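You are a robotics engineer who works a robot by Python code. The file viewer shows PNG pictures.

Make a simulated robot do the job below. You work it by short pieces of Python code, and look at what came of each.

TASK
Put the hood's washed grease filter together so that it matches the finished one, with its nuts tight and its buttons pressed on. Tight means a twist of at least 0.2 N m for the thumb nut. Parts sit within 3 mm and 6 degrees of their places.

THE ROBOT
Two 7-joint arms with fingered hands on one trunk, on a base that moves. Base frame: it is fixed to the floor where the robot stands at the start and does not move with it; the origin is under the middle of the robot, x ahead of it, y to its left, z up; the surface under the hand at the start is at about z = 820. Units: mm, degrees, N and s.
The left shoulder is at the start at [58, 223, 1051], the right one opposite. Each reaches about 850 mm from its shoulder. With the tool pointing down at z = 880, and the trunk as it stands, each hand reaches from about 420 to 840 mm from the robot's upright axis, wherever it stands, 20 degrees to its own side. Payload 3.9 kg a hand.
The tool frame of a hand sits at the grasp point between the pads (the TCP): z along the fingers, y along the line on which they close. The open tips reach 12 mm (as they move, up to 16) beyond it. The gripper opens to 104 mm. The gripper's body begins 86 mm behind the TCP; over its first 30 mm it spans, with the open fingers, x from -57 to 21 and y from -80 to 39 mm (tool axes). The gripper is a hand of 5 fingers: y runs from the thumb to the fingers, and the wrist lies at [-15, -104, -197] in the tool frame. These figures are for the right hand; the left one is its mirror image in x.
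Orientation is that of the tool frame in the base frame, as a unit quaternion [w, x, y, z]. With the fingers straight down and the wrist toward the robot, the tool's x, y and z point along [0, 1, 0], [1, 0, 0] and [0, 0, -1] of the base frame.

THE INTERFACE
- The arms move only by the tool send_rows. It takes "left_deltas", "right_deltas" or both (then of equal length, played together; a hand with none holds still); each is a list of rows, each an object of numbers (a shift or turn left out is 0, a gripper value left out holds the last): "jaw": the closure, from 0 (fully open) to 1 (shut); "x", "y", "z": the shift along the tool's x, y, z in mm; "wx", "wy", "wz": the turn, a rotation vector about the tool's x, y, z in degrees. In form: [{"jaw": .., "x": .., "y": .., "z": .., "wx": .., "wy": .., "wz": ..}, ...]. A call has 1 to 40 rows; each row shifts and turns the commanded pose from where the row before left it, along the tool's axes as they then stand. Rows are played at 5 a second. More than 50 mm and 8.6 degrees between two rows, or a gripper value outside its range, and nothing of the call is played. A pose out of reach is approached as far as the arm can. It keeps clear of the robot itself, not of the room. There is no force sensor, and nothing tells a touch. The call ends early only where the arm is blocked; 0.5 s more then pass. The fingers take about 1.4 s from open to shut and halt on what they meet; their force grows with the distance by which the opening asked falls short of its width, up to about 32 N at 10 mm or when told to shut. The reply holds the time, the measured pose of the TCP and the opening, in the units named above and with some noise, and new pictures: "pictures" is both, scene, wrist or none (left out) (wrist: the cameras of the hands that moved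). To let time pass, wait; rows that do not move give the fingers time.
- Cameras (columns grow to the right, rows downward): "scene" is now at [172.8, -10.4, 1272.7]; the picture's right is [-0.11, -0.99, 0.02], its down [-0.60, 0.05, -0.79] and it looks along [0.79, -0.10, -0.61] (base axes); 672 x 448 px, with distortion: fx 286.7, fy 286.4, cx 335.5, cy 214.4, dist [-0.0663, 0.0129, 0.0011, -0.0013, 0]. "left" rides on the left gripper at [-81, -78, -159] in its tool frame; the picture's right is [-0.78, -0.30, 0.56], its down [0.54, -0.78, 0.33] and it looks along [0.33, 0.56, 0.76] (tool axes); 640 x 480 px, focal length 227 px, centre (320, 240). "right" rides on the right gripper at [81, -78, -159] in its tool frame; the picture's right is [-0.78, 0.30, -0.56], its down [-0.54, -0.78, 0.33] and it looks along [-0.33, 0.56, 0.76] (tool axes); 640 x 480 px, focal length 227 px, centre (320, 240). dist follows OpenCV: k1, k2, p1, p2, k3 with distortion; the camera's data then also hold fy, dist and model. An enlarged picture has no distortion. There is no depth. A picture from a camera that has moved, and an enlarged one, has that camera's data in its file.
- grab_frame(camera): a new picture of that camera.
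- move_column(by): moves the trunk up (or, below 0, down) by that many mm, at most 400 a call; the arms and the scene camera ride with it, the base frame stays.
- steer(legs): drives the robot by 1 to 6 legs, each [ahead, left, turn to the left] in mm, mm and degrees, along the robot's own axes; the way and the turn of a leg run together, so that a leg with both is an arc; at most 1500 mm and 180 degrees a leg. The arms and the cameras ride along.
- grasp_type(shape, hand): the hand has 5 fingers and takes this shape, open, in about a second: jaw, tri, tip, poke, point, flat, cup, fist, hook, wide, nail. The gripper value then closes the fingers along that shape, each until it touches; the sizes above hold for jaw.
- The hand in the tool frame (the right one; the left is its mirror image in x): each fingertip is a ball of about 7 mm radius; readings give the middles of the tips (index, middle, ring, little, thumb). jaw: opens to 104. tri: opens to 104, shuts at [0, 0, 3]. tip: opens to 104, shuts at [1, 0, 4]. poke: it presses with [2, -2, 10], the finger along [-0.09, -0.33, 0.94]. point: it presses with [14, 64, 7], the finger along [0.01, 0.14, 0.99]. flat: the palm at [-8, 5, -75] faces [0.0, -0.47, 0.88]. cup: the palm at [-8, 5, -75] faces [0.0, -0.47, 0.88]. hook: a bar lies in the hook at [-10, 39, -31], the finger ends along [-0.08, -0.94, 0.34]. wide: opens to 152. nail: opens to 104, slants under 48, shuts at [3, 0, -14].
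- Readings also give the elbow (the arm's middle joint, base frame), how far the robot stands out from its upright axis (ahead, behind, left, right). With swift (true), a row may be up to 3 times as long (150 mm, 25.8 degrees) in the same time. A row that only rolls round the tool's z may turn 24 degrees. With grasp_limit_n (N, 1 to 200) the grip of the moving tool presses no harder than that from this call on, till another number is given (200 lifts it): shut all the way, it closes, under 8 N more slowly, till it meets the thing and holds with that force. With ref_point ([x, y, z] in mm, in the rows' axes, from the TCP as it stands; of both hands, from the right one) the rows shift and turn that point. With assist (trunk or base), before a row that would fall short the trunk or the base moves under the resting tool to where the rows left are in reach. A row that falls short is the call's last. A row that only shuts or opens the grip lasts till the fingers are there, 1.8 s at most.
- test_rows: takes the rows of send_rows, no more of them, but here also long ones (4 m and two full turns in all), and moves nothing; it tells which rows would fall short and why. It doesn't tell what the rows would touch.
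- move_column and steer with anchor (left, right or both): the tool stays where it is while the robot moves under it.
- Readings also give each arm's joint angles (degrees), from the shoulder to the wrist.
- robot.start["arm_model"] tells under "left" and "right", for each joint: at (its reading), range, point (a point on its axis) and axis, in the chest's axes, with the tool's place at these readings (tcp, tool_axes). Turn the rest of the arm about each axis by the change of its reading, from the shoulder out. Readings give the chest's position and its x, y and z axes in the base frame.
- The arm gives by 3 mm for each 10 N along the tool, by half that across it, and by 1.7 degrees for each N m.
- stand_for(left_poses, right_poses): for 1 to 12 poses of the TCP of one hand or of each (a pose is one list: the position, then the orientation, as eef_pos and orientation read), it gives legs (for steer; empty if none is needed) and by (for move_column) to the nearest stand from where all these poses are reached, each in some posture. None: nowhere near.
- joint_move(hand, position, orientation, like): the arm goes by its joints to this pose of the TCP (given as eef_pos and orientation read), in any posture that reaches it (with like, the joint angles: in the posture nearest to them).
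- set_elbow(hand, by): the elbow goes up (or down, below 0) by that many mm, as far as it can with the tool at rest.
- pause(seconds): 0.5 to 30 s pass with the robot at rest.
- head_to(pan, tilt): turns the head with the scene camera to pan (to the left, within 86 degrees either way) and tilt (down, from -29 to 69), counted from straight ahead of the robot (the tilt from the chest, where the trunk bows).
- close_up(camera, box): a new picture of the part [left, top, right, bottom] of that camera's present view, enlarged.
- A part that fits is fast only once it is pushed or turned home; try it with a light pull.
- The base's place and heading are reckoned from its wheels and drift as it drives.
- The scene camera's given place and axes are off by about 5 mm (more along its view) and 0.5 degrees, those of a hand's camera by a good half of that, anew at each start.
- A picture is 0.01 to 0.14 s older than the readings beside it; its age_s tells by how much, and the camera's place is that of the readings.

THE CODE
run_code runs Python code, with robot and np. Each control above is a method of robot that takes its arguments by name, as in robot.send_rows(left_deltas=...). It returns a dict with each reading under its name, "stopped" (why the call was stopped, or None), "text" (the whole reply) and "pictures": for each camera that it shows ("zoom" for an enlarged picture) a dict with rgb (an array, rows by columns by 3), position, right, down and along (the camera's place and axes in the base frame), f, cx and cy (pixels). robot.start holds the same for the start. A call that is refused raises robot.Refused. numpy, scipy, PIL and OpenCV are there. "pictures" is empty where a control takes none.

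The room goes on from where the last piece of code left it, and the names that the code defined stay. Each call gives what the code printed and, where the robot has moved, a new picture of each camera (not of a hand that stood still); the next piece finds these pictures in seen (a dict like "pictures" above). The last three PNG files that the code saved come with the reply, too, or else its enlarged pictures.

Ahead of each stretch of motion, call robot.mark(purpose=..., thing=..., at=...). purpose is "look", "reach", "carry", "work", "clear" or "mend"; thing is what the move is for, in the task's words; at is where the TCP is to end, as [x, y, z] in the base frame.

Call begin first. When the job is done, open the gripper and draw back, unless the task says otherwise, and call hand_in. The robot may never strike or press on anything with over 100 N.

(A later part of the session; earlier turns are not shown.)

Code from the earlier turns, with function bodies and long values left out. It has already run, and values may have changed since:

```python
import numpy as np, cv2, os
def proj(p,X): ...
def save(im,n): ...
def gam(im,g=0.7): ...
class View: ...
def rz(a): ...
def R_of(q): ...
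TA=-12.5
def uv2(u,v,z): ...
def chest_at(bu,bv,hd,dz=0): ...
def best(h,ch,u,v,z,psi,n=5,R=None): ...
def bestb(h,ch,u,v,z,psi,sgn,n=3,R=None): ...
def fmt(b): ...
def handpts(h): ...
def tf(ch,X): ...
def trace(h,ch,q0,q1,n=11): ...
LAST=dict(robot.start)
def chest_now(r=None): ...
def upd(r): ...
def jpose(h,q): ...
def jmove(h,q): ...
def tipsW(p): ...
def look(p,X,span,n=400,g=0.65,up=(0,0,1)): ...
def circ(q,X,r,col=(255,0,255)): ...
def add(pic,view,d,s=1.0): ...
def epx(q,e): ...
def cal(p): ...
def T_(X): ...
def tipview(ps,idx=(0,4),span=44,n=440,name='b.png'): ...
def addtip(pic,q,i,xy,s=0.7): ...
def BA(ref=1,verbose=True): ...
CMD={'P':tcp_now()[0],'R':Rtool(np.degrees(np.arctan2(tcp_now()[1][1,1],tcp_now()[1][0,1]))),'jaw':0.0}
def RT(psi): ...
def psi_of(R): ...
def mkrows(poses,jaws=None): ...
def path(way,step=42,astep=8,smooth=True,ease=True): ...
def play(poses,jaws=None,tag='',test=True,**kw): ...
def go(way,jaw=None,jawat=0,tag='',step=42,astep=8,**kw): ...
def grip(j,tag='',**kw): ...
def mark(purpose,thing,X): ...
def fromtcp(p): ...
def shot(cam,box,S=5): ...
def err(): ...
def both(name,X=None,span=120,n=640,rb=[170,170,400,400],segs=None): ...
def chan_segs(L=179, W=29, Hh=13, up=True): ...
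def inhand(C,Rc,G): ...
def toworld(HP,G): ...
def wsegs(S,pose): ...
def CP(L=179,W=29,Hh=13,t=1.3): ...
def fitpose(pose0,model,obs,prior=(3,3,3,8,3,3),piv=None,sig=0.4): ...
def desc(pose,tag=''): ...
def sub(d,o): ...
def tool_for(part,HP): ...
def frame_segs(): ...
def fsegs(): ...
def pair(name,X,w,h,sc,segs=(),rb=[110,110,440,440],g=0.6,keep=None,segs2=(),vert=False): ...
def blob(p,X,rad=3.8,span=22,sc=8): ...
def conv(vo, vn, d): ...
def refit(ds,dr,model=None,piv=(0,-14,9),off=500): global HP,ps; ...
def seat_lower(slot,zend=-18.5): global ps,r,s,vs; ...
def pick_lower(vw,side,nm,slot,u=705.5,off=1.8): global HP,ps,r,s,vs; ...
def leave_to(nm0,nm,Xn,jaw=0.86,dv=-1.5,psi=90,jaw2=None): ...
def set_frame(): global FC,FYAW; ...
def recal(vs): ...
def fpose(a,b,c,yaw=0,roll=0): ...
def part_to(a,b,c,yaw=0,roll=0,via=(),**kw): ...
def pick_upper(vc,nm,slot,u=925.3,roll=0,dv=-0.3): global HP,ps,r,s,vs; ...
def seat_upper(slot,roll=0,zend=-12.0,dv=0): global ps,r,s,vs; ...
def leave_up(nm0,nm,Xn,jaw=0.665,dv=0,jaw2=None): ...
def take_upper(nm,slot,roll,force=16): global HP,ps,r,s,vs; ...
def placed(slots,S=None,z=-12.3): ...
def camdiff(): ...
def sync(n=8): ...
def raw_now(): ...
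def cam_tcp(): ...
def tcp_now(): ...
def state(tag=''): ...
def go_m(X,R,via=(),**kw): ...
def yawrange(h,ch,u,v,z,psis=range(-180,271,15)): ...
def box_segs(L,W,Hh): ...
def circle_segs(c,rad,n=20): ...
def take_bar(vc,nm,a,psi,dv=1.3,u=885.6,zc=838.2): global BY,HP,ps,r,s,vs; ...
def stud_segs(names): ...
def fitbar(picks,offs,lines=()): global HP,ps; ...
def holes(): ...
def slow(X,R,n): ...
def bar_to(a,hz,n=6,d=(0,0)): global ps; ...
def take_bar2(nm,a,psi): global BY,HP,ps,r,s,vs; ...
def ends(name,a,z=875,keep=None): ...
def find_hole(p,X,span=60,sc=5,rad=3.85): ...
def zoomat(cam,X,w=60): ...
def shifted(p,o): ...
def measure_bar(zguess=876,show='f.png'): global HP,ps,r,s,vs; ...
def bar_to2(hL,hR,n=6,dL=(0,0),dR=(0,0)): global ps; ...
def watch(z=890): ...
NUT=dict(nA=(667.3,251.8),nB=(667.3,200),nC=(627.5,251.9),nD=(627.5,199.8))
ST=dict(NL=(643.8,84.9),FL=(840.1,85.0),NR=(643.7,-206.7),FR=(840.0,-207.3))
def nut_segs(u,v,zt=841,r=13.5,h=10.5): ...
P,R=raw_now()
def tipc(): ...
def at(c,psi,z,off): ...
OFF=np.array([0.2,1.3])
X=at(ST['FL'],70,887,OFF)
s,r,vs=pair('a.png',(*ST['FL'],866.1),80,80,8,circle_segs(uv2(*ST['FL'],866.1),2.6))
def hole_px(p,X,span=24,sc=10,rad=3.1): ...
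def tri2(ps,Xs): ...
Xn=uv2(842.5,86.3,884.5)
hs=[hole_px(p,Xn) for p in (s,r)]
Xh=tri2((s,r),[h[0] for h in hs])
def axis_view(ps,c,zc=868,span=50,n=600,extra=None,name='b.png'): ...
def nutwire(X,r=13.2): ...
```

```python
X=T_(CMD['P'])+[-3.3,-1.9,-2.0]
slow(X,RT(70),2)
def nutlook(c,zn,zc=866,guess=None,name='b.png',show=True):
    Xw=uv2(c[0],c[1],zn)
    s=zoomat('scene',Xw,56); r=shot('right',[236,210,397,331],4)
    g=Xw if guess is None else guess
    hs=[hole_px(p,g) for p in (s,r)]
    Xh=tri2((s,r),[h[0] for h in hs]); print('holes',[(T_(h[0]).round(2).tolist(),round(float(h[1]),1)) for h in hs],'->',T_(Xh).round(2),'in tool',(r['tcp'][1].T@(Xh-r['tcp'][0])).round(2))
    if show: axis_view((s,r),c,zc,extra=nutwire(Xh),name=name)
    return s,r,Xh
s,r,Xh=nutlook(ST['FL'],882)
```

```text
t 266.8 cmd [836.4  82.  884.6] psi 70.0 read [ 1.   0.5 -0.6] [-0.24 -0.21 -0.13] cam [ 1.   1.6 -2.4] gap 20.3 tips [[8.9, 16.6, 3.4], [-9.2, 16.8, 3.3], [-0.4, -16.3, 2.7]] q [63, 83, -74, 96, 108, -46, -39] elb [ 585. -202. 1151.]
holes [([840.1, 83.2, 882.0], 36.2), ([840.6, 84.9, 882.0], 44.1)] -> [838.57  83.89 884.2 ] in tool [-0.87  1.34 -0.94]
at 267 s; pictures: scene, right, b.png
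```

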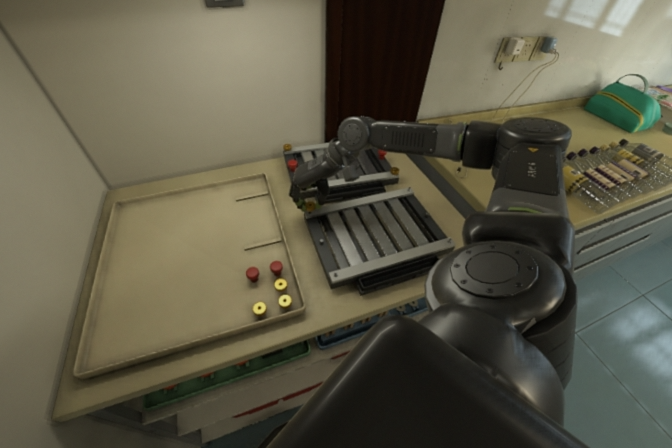

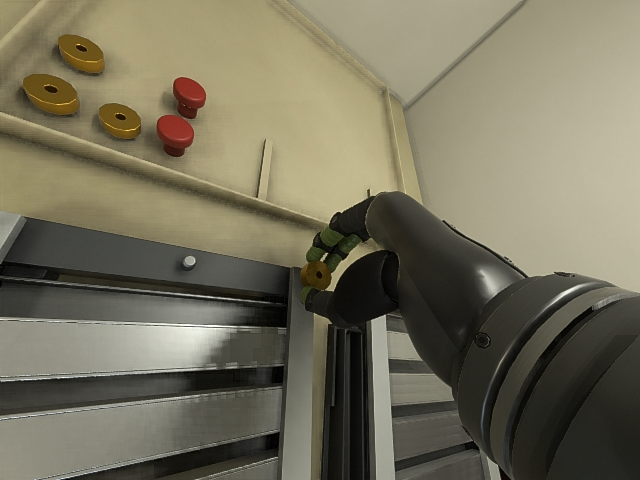

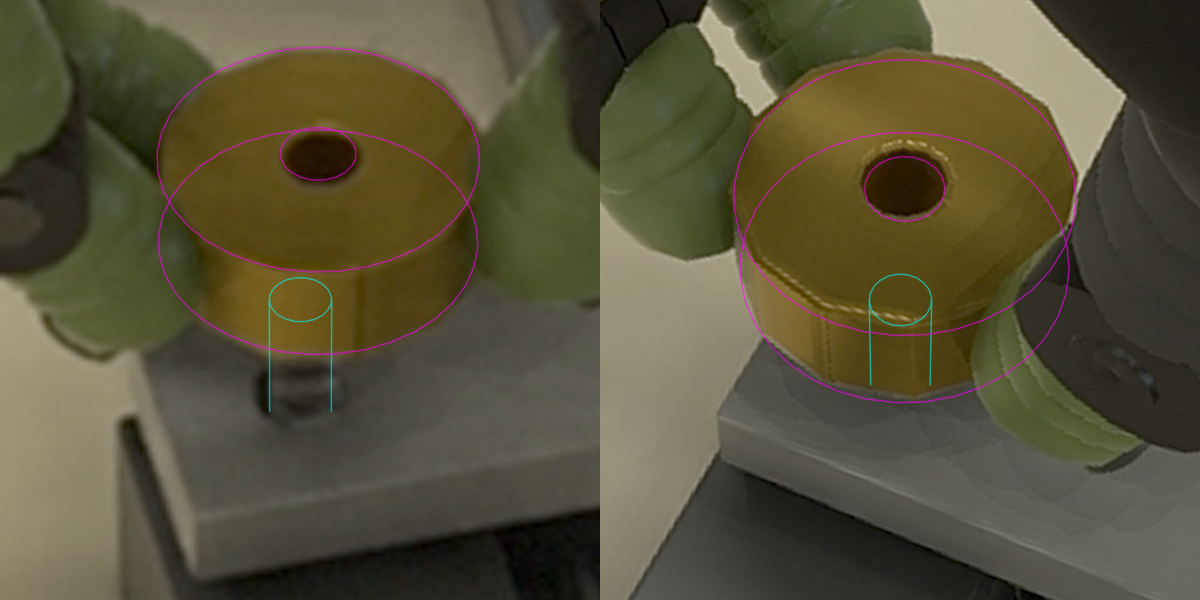

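```python
g=robot.grab_frame(camera='right'); print(g['text'])
print(LAST['text'])
s=zoomat('scene',uv2(*ST['FL'],870),56); save(gam(s['rgb'],0.6),'a.png')
r=shot('right',[266,225,373,305],6); save(gam(r['rgb'],0.6),'c.png')
```

```text
taken
t: 266.8
left_eef_pos: [224.3, 405.1, 665.4]
left_orientation: [-0.207, 0.721, -0.168, 0.64]
left_finger_gap: 103.9
left_shape: jaw
left_fingertips: [[-6.6, 58.4, 2.1], [10.7, 59.3, 4.5], [28.2, 60.3, -0.2], [43.5, 56.6, -19.5], [-0.3, -58.8, 2.1]]
left_joint angles: [-64.2, 5.5, 17.3, 85.5, 124.9, -68.4, 96.7]
left_elbow: [-24.1, 357.8, 1024.8]
right_eef_pos: [835.4, -100.7, 884.0]
right_orientation: [0.002, 0.281, 0.96, -0.002]
right_finger_gap: 20.3
right_shape: tri
right_fingertips: [[8.9, 16.6, 3.4], [-9.2, 16.8, 3.3], [-25.4, -3.7, -65.9], [-37.5, -5.0, -71.0], [-0.4, -16.3, 2.7]]
right_joint angles: [62.7, 82.8, -74.5, 96.5, 107.5, -45.5, -39.2]
right_elbow: [527.0, -323.4, 1150.8]
right joints allow a turn about the tool's z of: [180.0, -150.0]
trunk travel left (down, up): [-292.0, 100.0]
robot x, y, heading: [301.9, 183.9, 15.8]
stands out: [490.0, 374.0, 415.0, 606.0]
chest position: [285.4, 175.4, 1178.2]
chest axes: [[0.9616, 0.2724, -0.0346], [-0.2725, 0.9621, 0.0014], [0.0337, 0.008, 0.9994]]
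head pan, tilt: [-48.0, 45.1]
at 267 s; pictures: a.png, c.png
```

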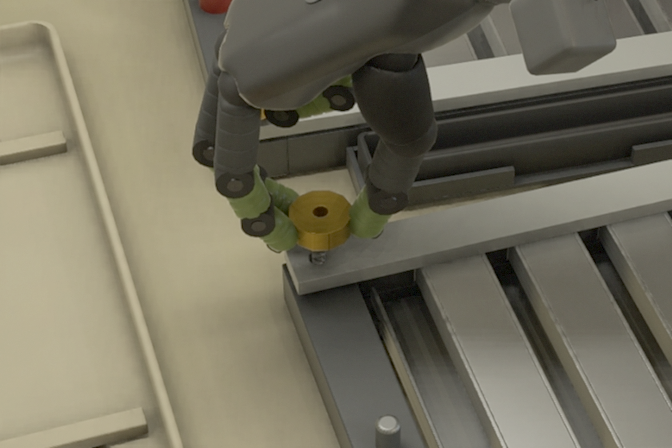

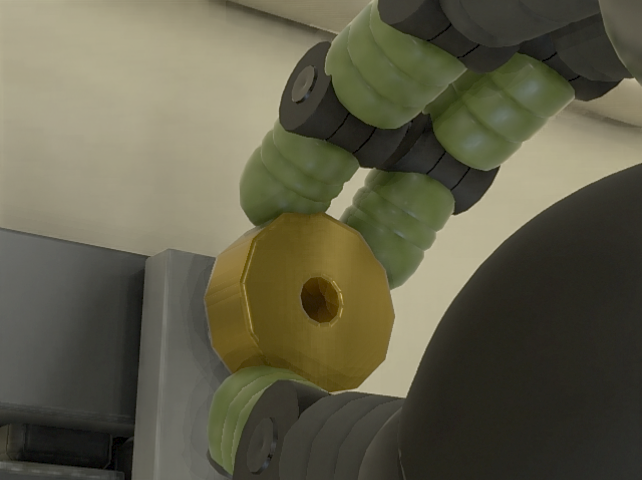

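```python
X=T_(CMD['P'])+[0.8,1.1,-4.0]
slow(X,RT(70),3)
s,r,Xh=nutlook(ST['FL'],880)
```

```text
t 267.9 cmd [837.2  83.1 880.6] psi 70.0 read [-0.1  0.1 -1. ] [-0.24 -0.21 -0.27] cam [ 1.5 -0.3 -1.7] gap 20.0 tips [[9.2, 15.3, 2.3], [-9.2, 16.8, 3.3], [-0.4, -16.3, 2.7]] q [62, 83, -75, 96, 108, -45, -39] elb [ 586. -198. 1149.]
holes [([839.5, 83.4, 880.0], 35.5), ([840.1, 84.3, 880.0], 42.7)] -> [839.01  83.75 881.  ] in tool [-1.16  1.21 -1.02]
at 268 s; pictures: scene, b.png
```

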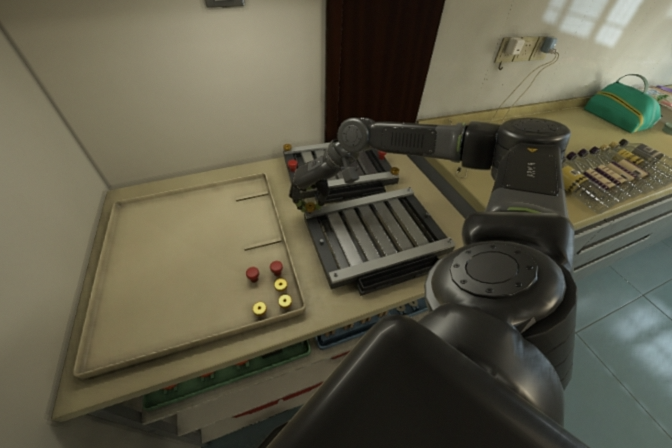

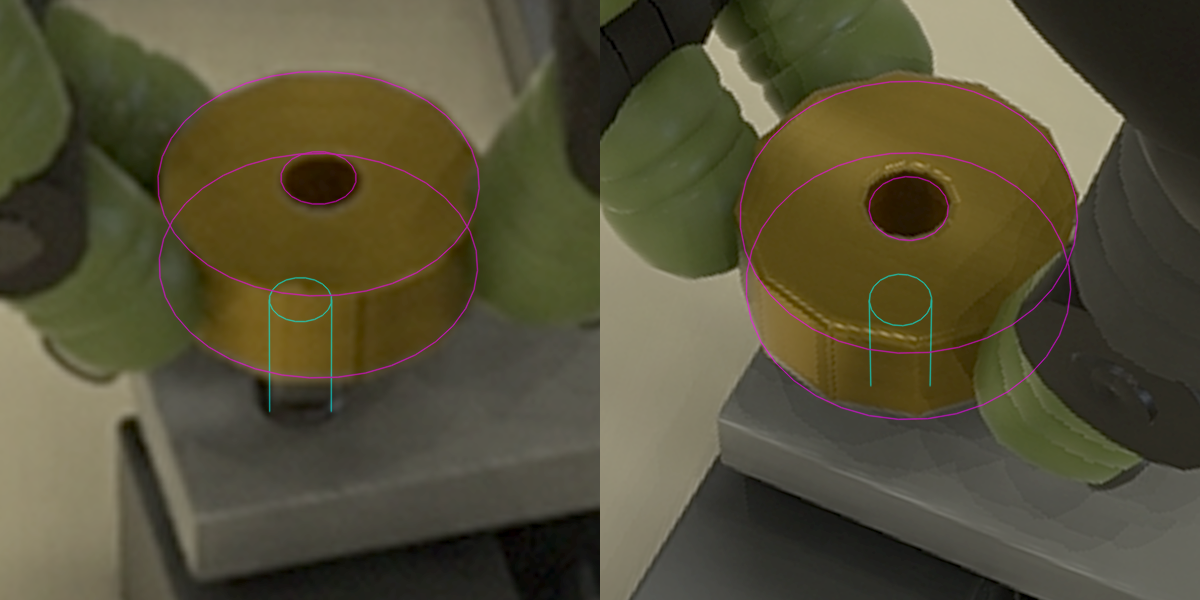

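```python
X=T_(CMD['P'])+[0.5,1.3,0]
play([(rz(TA)@X,RT(70)),(rz(TA)@(X-[0,0,1.0]),RT(70)),(rz(TA)@(X-[0,0,2.0]),RT(70))])
s,r,Xh=nutlook(ST['FL'],880)
```

```text
t 268.9 cmd [837.7  84.4 878.6] psi 70.0 read [0.5 0.4 0.7] [-0.13 -0.22 -0.27] cam [1.3 0.4 0.5] gap 19.9 tips [[9.4, 17.1, 2.7], [-9.2, 16.8, 3.3], [-0.4, -16.3, 2.7]] q [62, 82, -75, 96, 107, -45, -39] elb [ 585. -196. 1149.]
holes [([839.4, 85.9, 880.0], 32.3), ([839.9, 85.8, 880.0], 43.1)] -> [839.99  85.84 879.6 ] in tool [-1.32  1.87 -0.73]
at 269 s; pictures: scene, b.png
```

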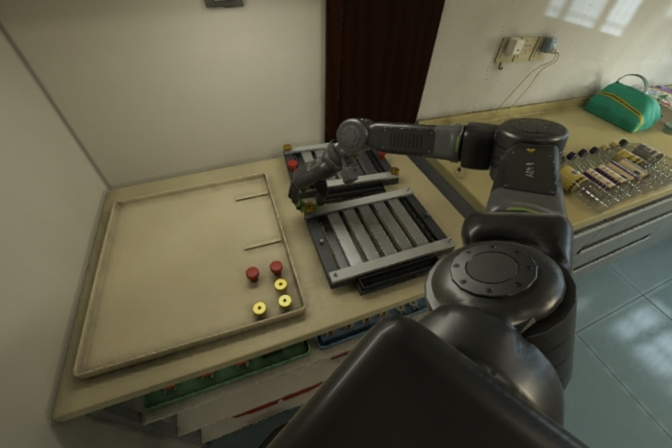

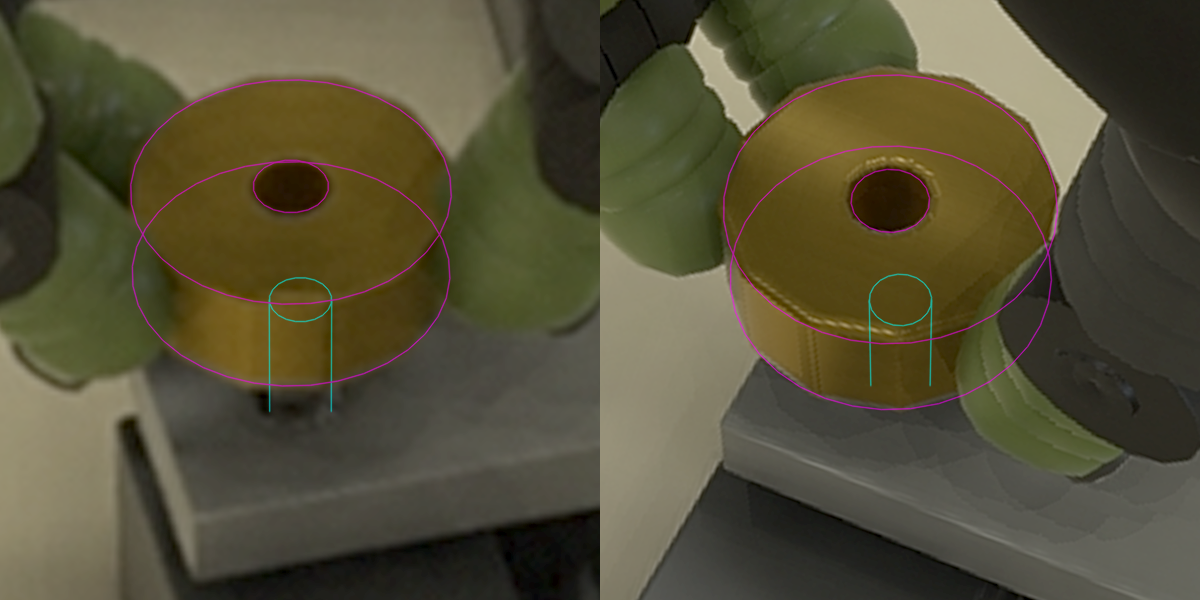

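```python
OFF=np.array([-0.5,1.35])
def axis_now():
    return T_(CMD['P']+CMD['R']@np.r_[OFF,0])
def twist(psi1,z1,c1=None,dps=12,jaws=None,psi0=None,off=None,**kw):
    off=OFF if off is None else off
    a0=T_(CMD['P']+CMD['R']@np.r_[off,0]); p0=psi_of(CMD['R']) if psi0 is None else psi0
    if psi0 is None: p0=PSI[0]
    c1=a0[:2] if c1 is None else np.asarray(c1,float)
    n=max(1,int(np.ceil(abs(psi1-p0)/dps)))
    while True:
        t=np.linspace(0,1,n+1); 
        if n>2: t=0.6*t+0.4*(3*t**2-2*t**3)
        if np.abs(np.diff(t)).max()*abs(psi1-p0)<=min(dps*1.2,23.8): break
        n+=1
    poses=[]
    for k in t[1:]:
        p=p0+(psi1-p0)*k; c=a0[:2]+(c1-a0[:2])*k
        poses.append((rz(TA)@np.array(at(c,p,a0[2]+(z1-a0[2])*k,off)),RT(p)))
    js=None
    if jaws: 
        js=[None]*n
        for k,j in jaws: js[min(int(k*n),n-1)]=j
    r=play(poses,js,**kw); PSI[0]=psi1; return r
PSI=[70]
print(axis_now())
mark('work','thumb nut',at(ST['FL'],10,878,OFF))
twist(10,878.0,(838.6,84.7),dps=10)
s,r,Xh=nutlook(ST['FL'],879)
```

```text
[838.62703661  85.4591323  878.59547441]
 t 270.8 cmd [837.2  85.  878. ] psi 10.0 read [1.  0.7 0.6] [ 0.13 -0.22 -0.09] cam [ 2.5  1.2 -0.3] gap 20.1 tips [[7.5, 17.0, 4.1], [-9.2, 16.8, 3.3], [0.4, -16.3, 3.0]] q [64, 82, -79, 116, 44, -57, 67] elb [ 585. -196. 1149.]
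holes [([839.0, 85.0, 879.0], 15.6), ([840.4, 85.3, 879.0], 25.2)] -> [842.37  84.06 875.68] in tool [-2.35  3.23  2.44]
at 271 s; pictures: scene, right, b.png
```

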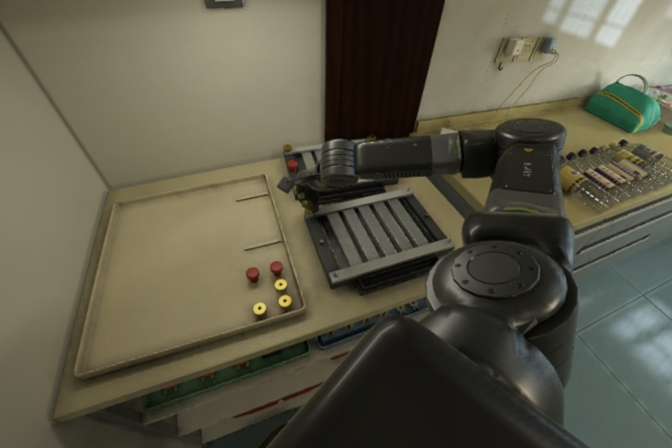

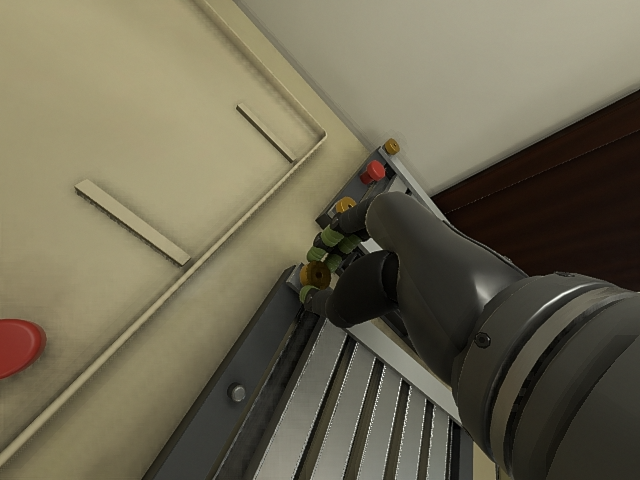

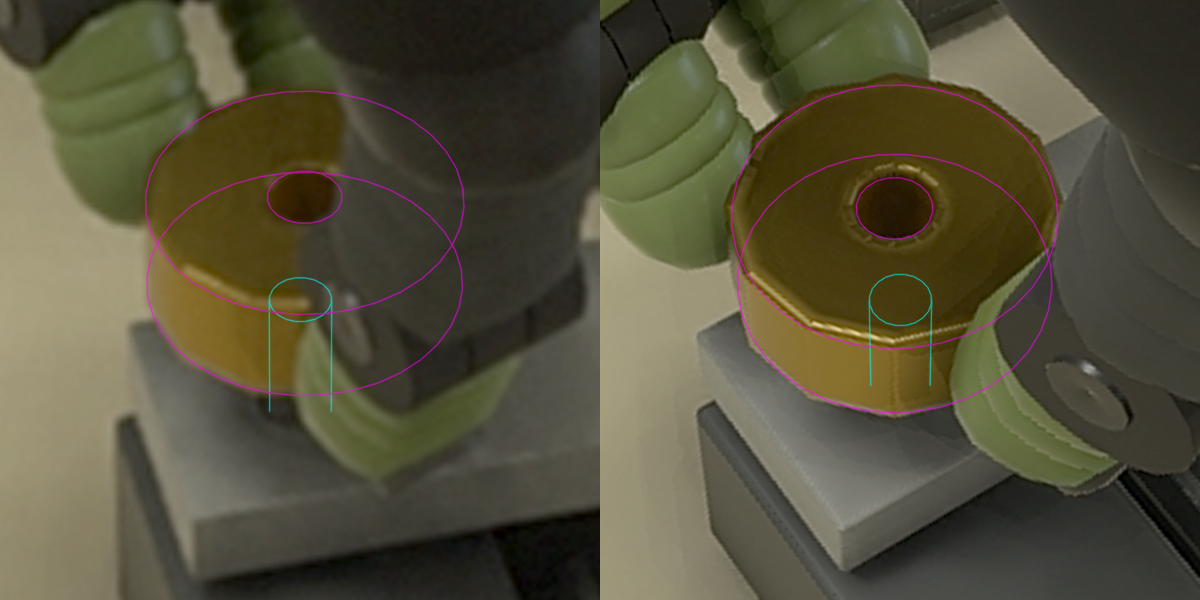

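```python
mark('work','thumb nut',at(ST['FL'],-100,877,OFF))
twist(-100,877.0,(839.0,84.8),dps=14)
print([l for l in LAST['text'].split('\n') if 'allow' in l])
s,r,Xh=nutlook(ST['FL'],878)
```

```text
t 272.9 cmd [839.7  86.  877. ] psi -100.0 read [-0.8  0.4  1.2] [ 0.23  0.12 -0.23] cam [ 1.3 -1.   1.3] gap 19.9 tips [[8.5, 17.6, 3.0], [-9.2, 16.8, 3.3], [0.4, -16.3, 3.0]] q [80, 52, -90, 85, 71, -115, 160] elb [ 688.  -61. 1131.]
["right joints allow a turn about the tool's z of: [10.0, -320.0]"]
holes [([838.8, 85.5, 878.0], 31.3), ([838.4, 84.5, 878.0], 98.2)] -> [838.65  85.13 878.35] in tool [-1.02  0.96 -0.8 ]
at 273 s; pictures: scene, right, b.png
```

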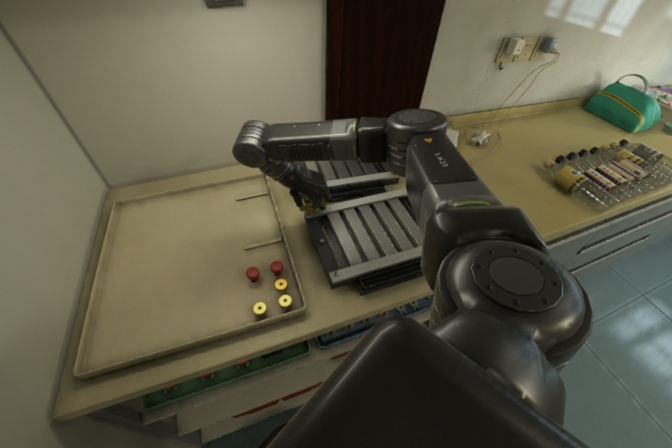

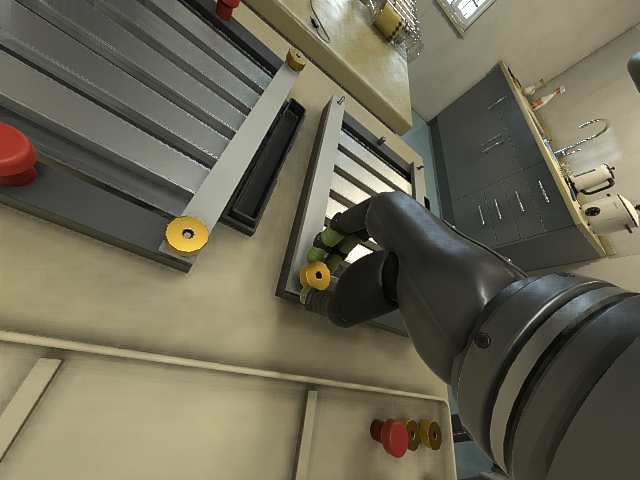

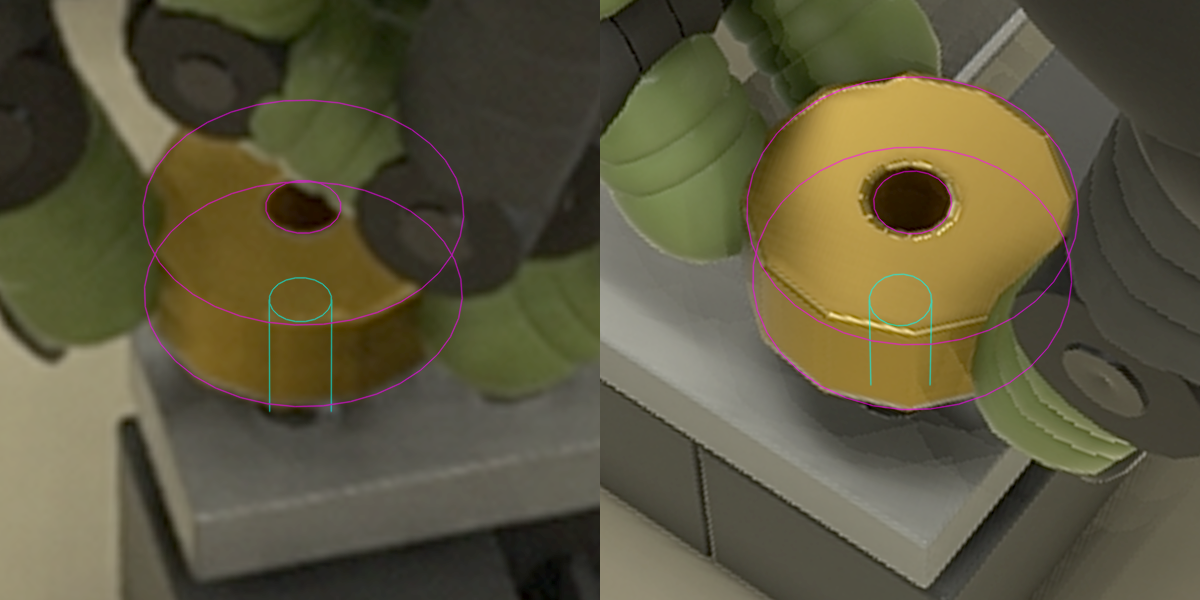

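```python
grip(0.66)
s,r,Xh=nutlook(ST['FL'],878)
```

```text
t 274.4 cmd [839.7  86.  877. ] psi -100.0 read [-1.6  1.1  0.9] [ 0.23  0.12 -0.1 ] cam [ 1.2 -0.8 -0. ] gap 35.1 tips [[9.3, 24.1, 4.2], [-8.5, 25.1, 4.5], [-0.1, -26.2, 3.4]] q [80, 52, -90, 85, 71, -115, 160] elb [ 687.  -59. 1128.]
holes [([834.7, 86.2, 878.0], 33.7), ([841.9, 85.6, 878.0], 87.8)] -> [839.38  84.39 873.51] in tool [0.06 1.76 3.69]
at 274 s; pictures: scene, right, b.png
```

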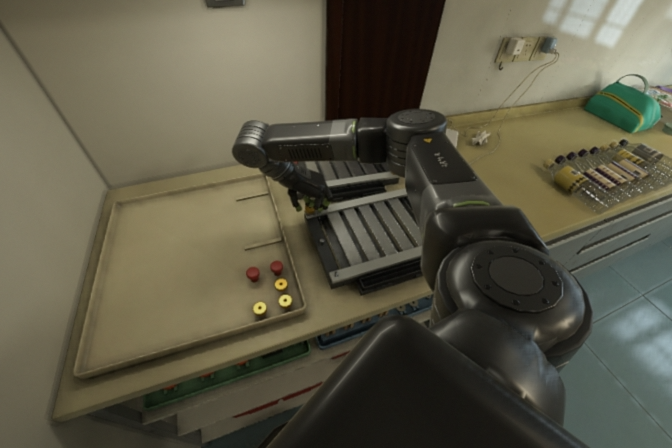

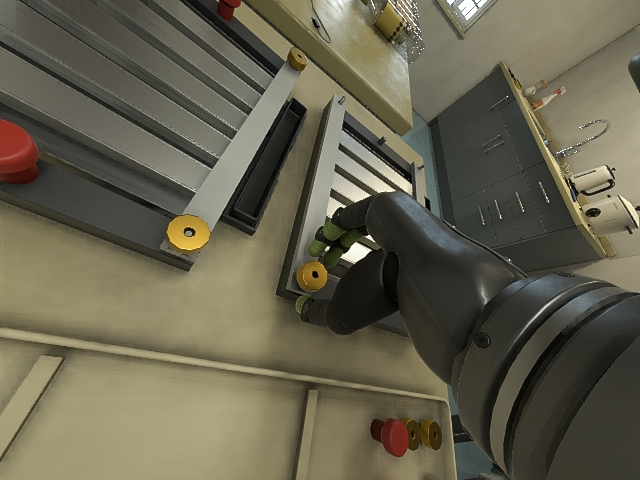

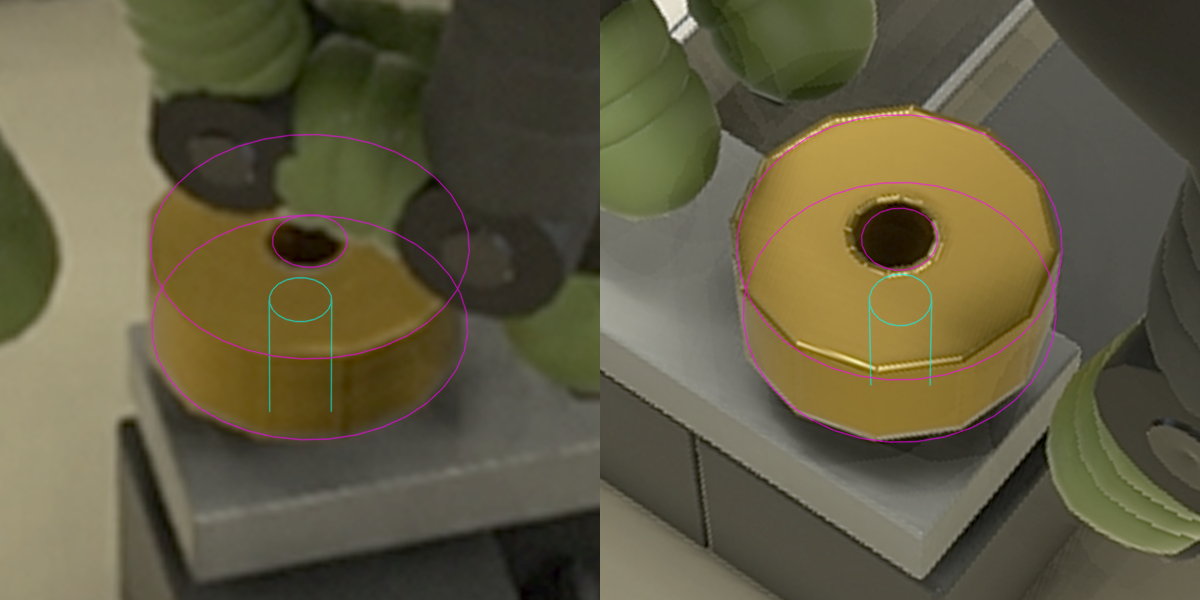

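```python
OFF=np.array([-0.2,1.3])
mark('work','thumb nut',at(ST['FL'],190,873,OFF))
twist(190,873.6,(839.4,84.8),dps=20)
print([l for l in LAST['text'].split('\n') if 'allow' in l])
s,r,Xh=nutlook(ST['FL'],873.5)
```

```text
t 278.4 cmd [840.7  84.8 873.6] psi 190.0 read [-1.3 -0.  -1. ] [ 0.1   0.35 -0.01] cam [ 0.4 -1.4 -0.8] gap 34.9 tips [[9.3, 24.1, 4.2], [-9.0, 25.4, 4.1], [-0.1, -26.2, 3.4]] q [88, 48, -105, 57, 114, -107, -154] elb [ 696.  -35. 1154.]
["right joints allow a turn about the tool's z of: [300.0, -30.0]"]
holes [([839.3, 84.8, 873.5], 20.4), ([839.3, 85.3, 873.5], 32.8)] -> [839.3   85.03 873.62] in tool [-0.73  1.1  -0.42]
at 278 s; pictures: scene, right, b.png
```

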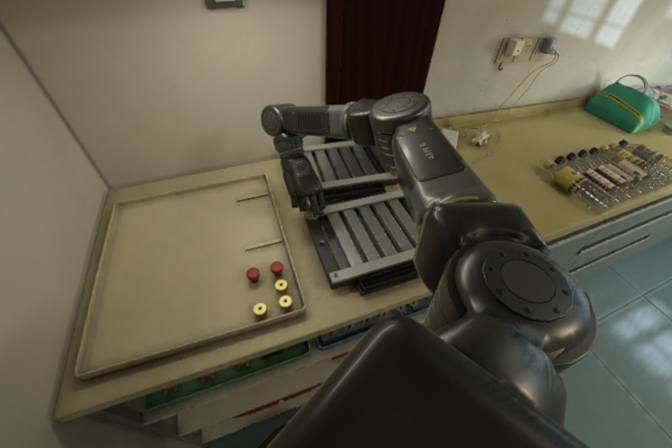

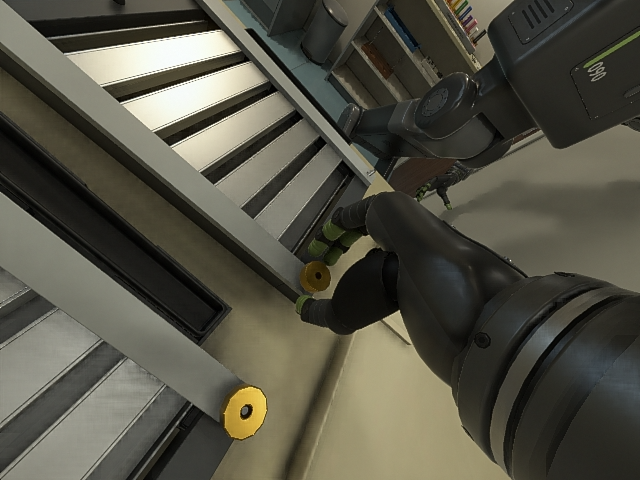

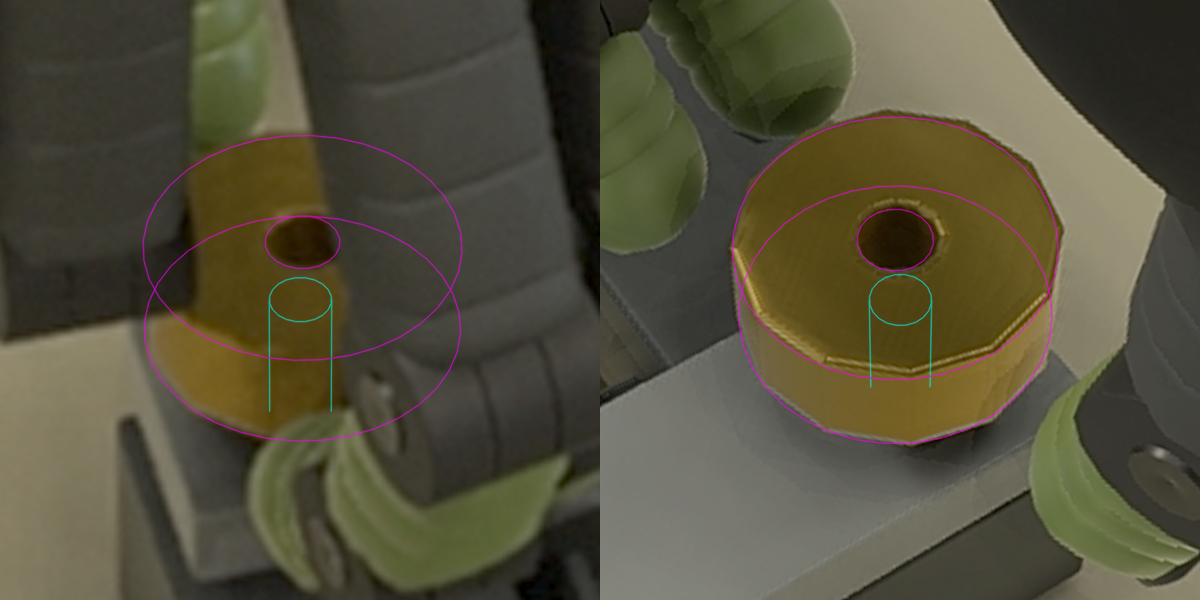

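```python
grip(0.85,grasp_limit_n=15)
mark('work','thumb nut',at(ST['FL'],-100,871,OFF))
twist(160,872.3,None,dps=15,tag=None)
twist(-100,871.0,(839.4,84.8),dps=18)
s,r,Xh=nutlook(ST['FL'],872)
```

```text
t 279.7 cmd [840.7  84.8 873.6] psi 190.0 read [-1.1  0.4 -0.8] [ 0.1   0.35 -0.09] cam [ 0.6 -1.  -0.6] gap 20.8 tips [[8.9, 17.5, 3.5], [-8.3, 16.6, 3.6], [-0.1, -18.0, 3.0]] q [88, 48, -105, 57, 114, -107, -154] elb [ 697.  -36. 1155.]
 t 284.3 cmd [839.8  86.  871. ] psi -100.0 read [ 0.   0.6 -0.8] [-0.11 -0.35 -0.1 ] cam [ 1.7 -1.7  0.4] gap 21.7 tips [[9.4, 15.6, 2.8], [-9.5, 16.5, 3.2], [1.5, -17.3, 2.2]] q [82, 52, -95, 85, 73, -112, 161] elb [ 690.  -57. 1138.]
holes [([840.3, 85.0, 872.0], 14.8), ([839.4, 84.0, 872.0], 90.7)] -> [839.83  84.74 872.67] in tool [-0.19  1.1  -1.76]
at 284 s; pictures: scene, right, b.png
```

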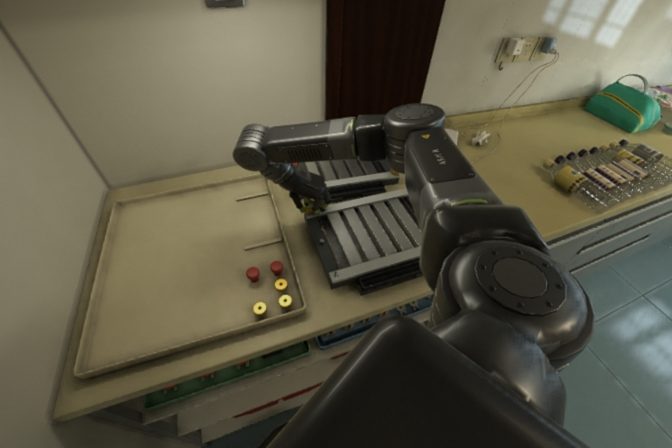

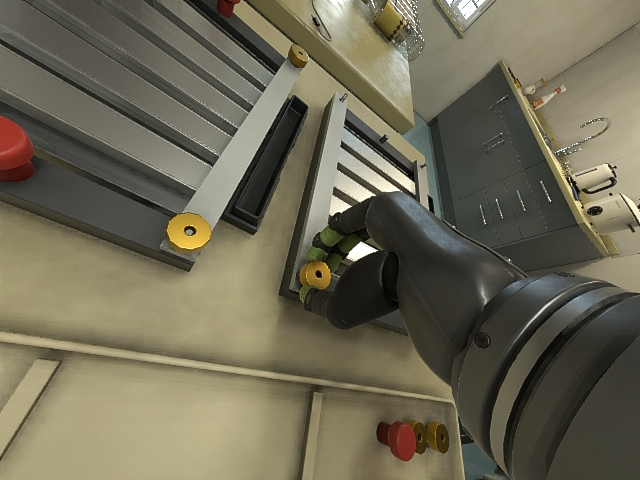

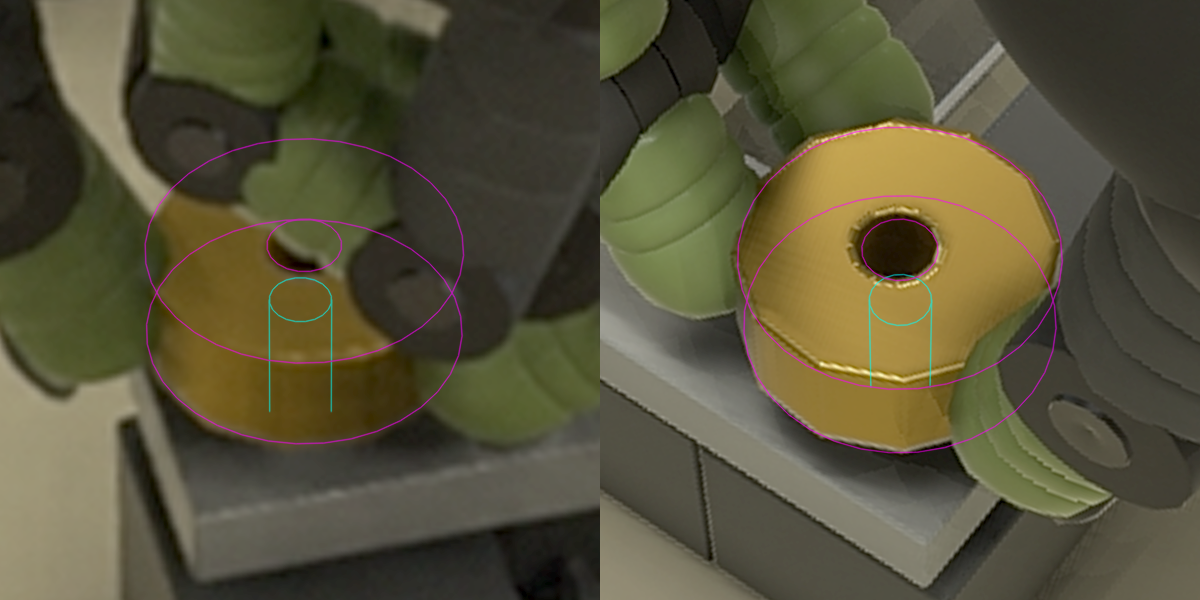

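```python
def arc(c,p0,p1,z0,z1,dps,off=None,c0=None):
    off=OFF if off is None else off
    n=max(2,int(np.ceil(abs(p1-p0)/dps)))
    while True:
        t=np.linspace(0,1,n+1); t=0.65*t+0.35*(3*t**2-2*t**3)
        if np.abs(np.diff(t)).max()*abs(p1-p0)<=min(dps*1.2,23.8): break
        n+=1
    c=np.asarray(c,float); c0=c if c0 is None else np.asarray(c0,float)
    return [(rz(TA)@np.array(at(c0+(c-c0)*k,p0+(p1-p0)*k,z0+(z1-z0)*k,off)),RT(p0+(p1-p0)*k)) for k in t[1:]]
def cycle(c,hi,lo,zg,ze,F=15,dback=20,dturn=18,opn=0.67):
    a0=axis_now()
    back=arc(c,PSI[0],hi,a0[2],zg,dback,c0=a0[:2]); turn=arc(c,hi,lo,zg,ze,dturn)
    poses=[(CMD['P'],CMD['R'])]+back+[back[-1]]+turn
    js=[opn]+[None]*len(back)+[0.87]+[None]*len(turn)
    r=play(poses,js,grasp_limit_n=F); PSI[0]=lo; return r
def nutz(c,z,cam='right'):
    """height of the nut's top from the hand camera: its hole must lie on the stud's axis"""
    r=shot('right',[236,210,397,331],4); X,f=hole_px(r,uv2(c[0],c[1],z))
    o=np.asarray(cal(r)['position']); d=X-o; a=uv2(c[0],c[1],0)
    k=((a-o)[:2]@d[:2])/(d[:2]@d[:2]); Y=o+k*d
    return r,T_(Y)
HIST=[]
cFL=(839.6,84.8)
z=872.7
for i in range(3):
    mark('work','thumb nut',at(cFL,-100,z-1,OFF))
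    cycle(cFL,195,-100,z-0.3,z-1.3)
    z-=0.9
    r,Y=nutz(cFL,z); s=zoomat('scene',uv2(*cFL,870),56); HIST.append((s,r)); print(Y.round(2))
    if abs(Y[2]-z)>2.2: break
axis_view([h[0] for h in HIST],ST['FL'],866,name='a.png')
axis_view([h[1] for h in HIST],ST['FL'],866,name='b.png')
```

```text
t 294.1 cmd [840.   86.  871.4] psi -100.0 read [-0.2  0.4 -1.1] [ 0.23  0.01 -0.34] cam [ 0.4 -1.9 -0.4] gap 18.9 tips [[9.4, 16.8, 3.9], [-7.9, 15.3, 4.3], [-0.2, -16.6, 2.5]] q [82, 52, -94, 84, 74, -112, 161] elb [ 688.  -57. 1138.]
[839.76  84.59 872.23]
 t 304.0 cmd [840.   86.  870.5] psi -100.0 read [-0.6  0.1  0.5] [ 0.35 -0.11 -0.1 ] cam [ 1.1 -3.3 -0.3] gap 21.5 tips [[9.1, 16.2, 2.3], [-9.0, 16.8, 2.5], [0.1, -18.8, 1.7]] q [82, 52, -94, 85, 73, -112, 161] elb [ 685.  -59. 1135.]
[839.61  84.79 872.27]
 t 313.9 cmd [840.   86.  869.6] psi -100.0 read [ 1.7 -1.6 -0.5] [-0.1  -0.58 -0.1 ] cam [ 2.1 -3.5 -0.9] gap 19.8 tips [[9.7, 14.6, 4.8], [-8.9, 16.3, 4.0], [0.7, -18.3, 2.6]] q [81, 52, -94, 85, 72, -113, 161] elb [ 687.  -61. 1136.]
[840.2   83.96 870.86]
at 314 s; pictures: scene, a.png, b.png
```

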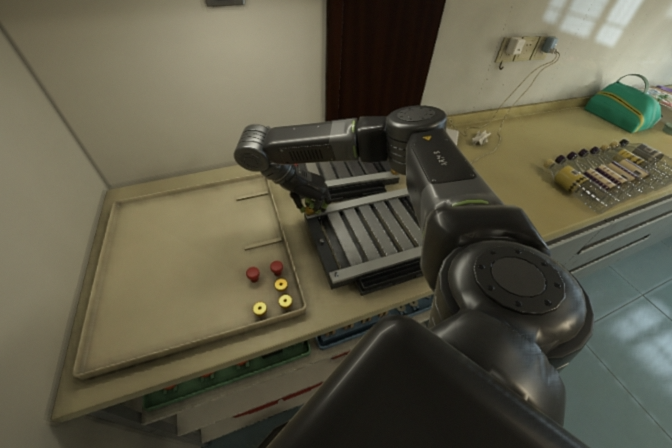

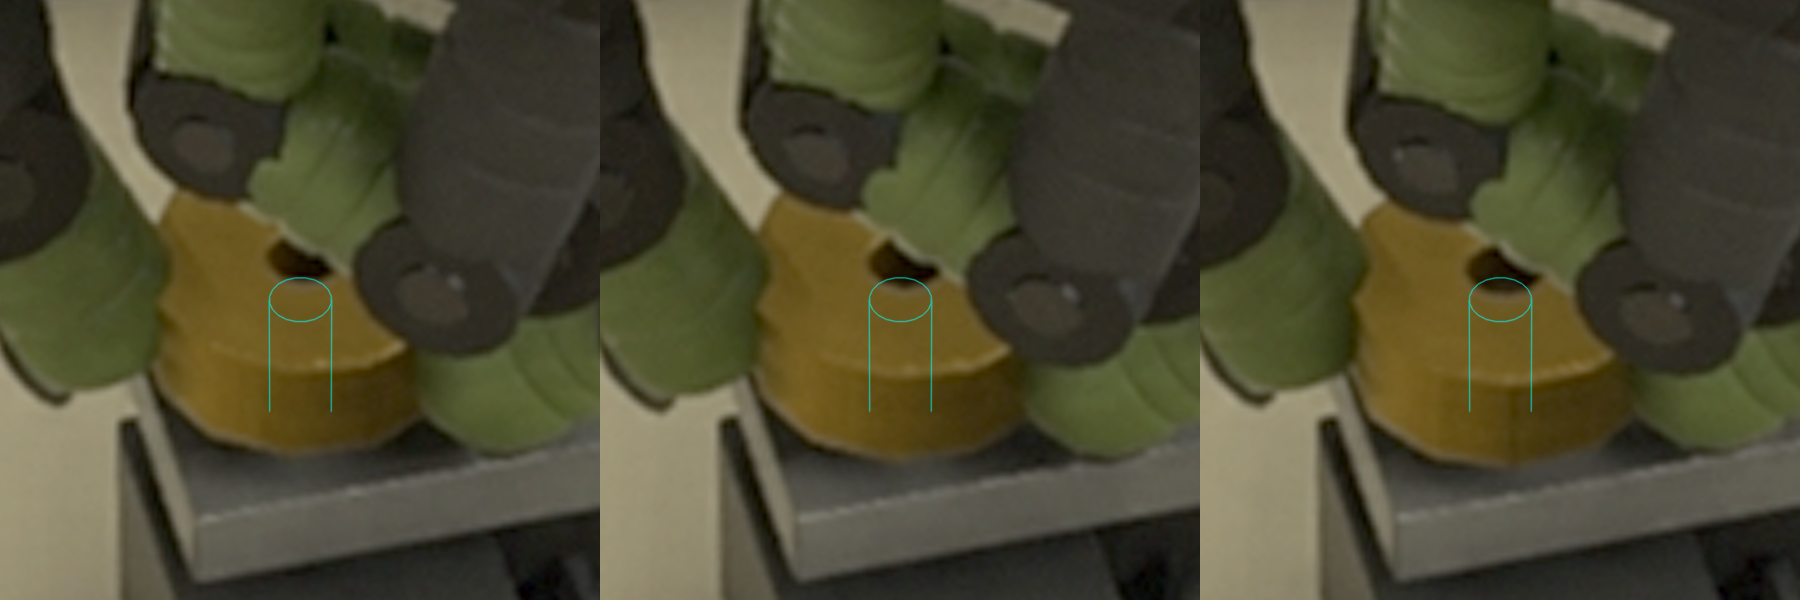

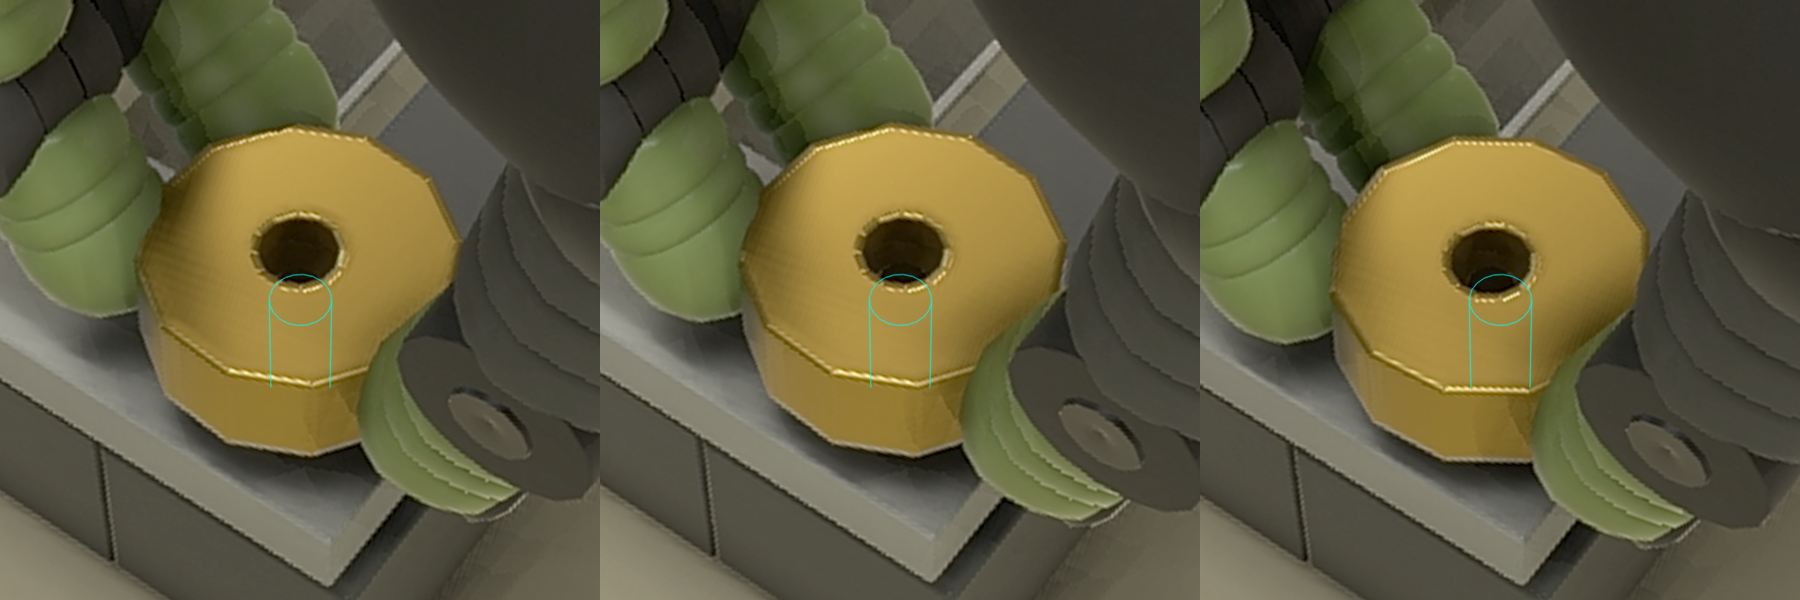

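```python
z=870.3
for i in range(3):
    mark('work','thumb nut',at(cFL,-100,z-1,OFF))
    cycle(cFL,195,-100,z+0.1,z-0.7,F=12)
    z-=0.82
    r,Y=nutz(cFL,z); s=zoomat('scene',uv2(*cFL,870),56); HIST.append((s,r)); print(Y.round(2))
    if abs(Y[2]-z)>2.5: break
axis_view([h[0] for h in HIST[-3:]],ST['FL'],866,name='a.png')
axis_view([h[1] for h in HIST[-3:]],ST['FL'],866,name='b.png')
```

```text
t 323.6 cmd [840.   86.  869.6] psi -100.0 read [-0.4 -1.3 -2.1] [ 0.12 -0.11 -0.46] cam [ 2.4 -2.2 -0.4] gap 19.1 tips [[7.4, 14.4, 3.7], [-8.0, 16.0, 3.4], [-1.1, -18.0, 2.6]] q [82, 52, -94, 85, 73, -112, 161] elb [ 686.  -58. 1136.]
[839.9   84.37 869.65]
 t 333.5 cmd [840.   86.  868.8] psi -100.0 read [-0.1 -1.   0. ] [ 0.    0.   -0.46] cam [ 2.  -4.6 -0.5] gap 17.6 tips [[10.1, 14.6, 4.0], [-9.2, 14.7, 3.2], [-1.0, -19.6, 3.2]] q [82, 52, -94, 85, 73, -113, 161] elb [ 689.  -58. 1136.]
[840.31  83.79 869.36]
 t 343.4 cmd [840.  86. 868.] psi -100.0 read [-5.1 -0.3 -0.3] [-0.36  0.68 -0.1 ] cam [-2.8 -2.5 -0.6] gap 18.9 tips [[9.6, 17.1, 3.7], [-8.4, 12.1, 1.9], [-3.4, -16.3, 1.9]] q [81, 52, -94, 85, 73, -113, 161] elb [ 684.  -54. 1133.]
[840.39  83.76 867.3 ]
at 343 s; pictures: scene, right, a.png, b.png
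```

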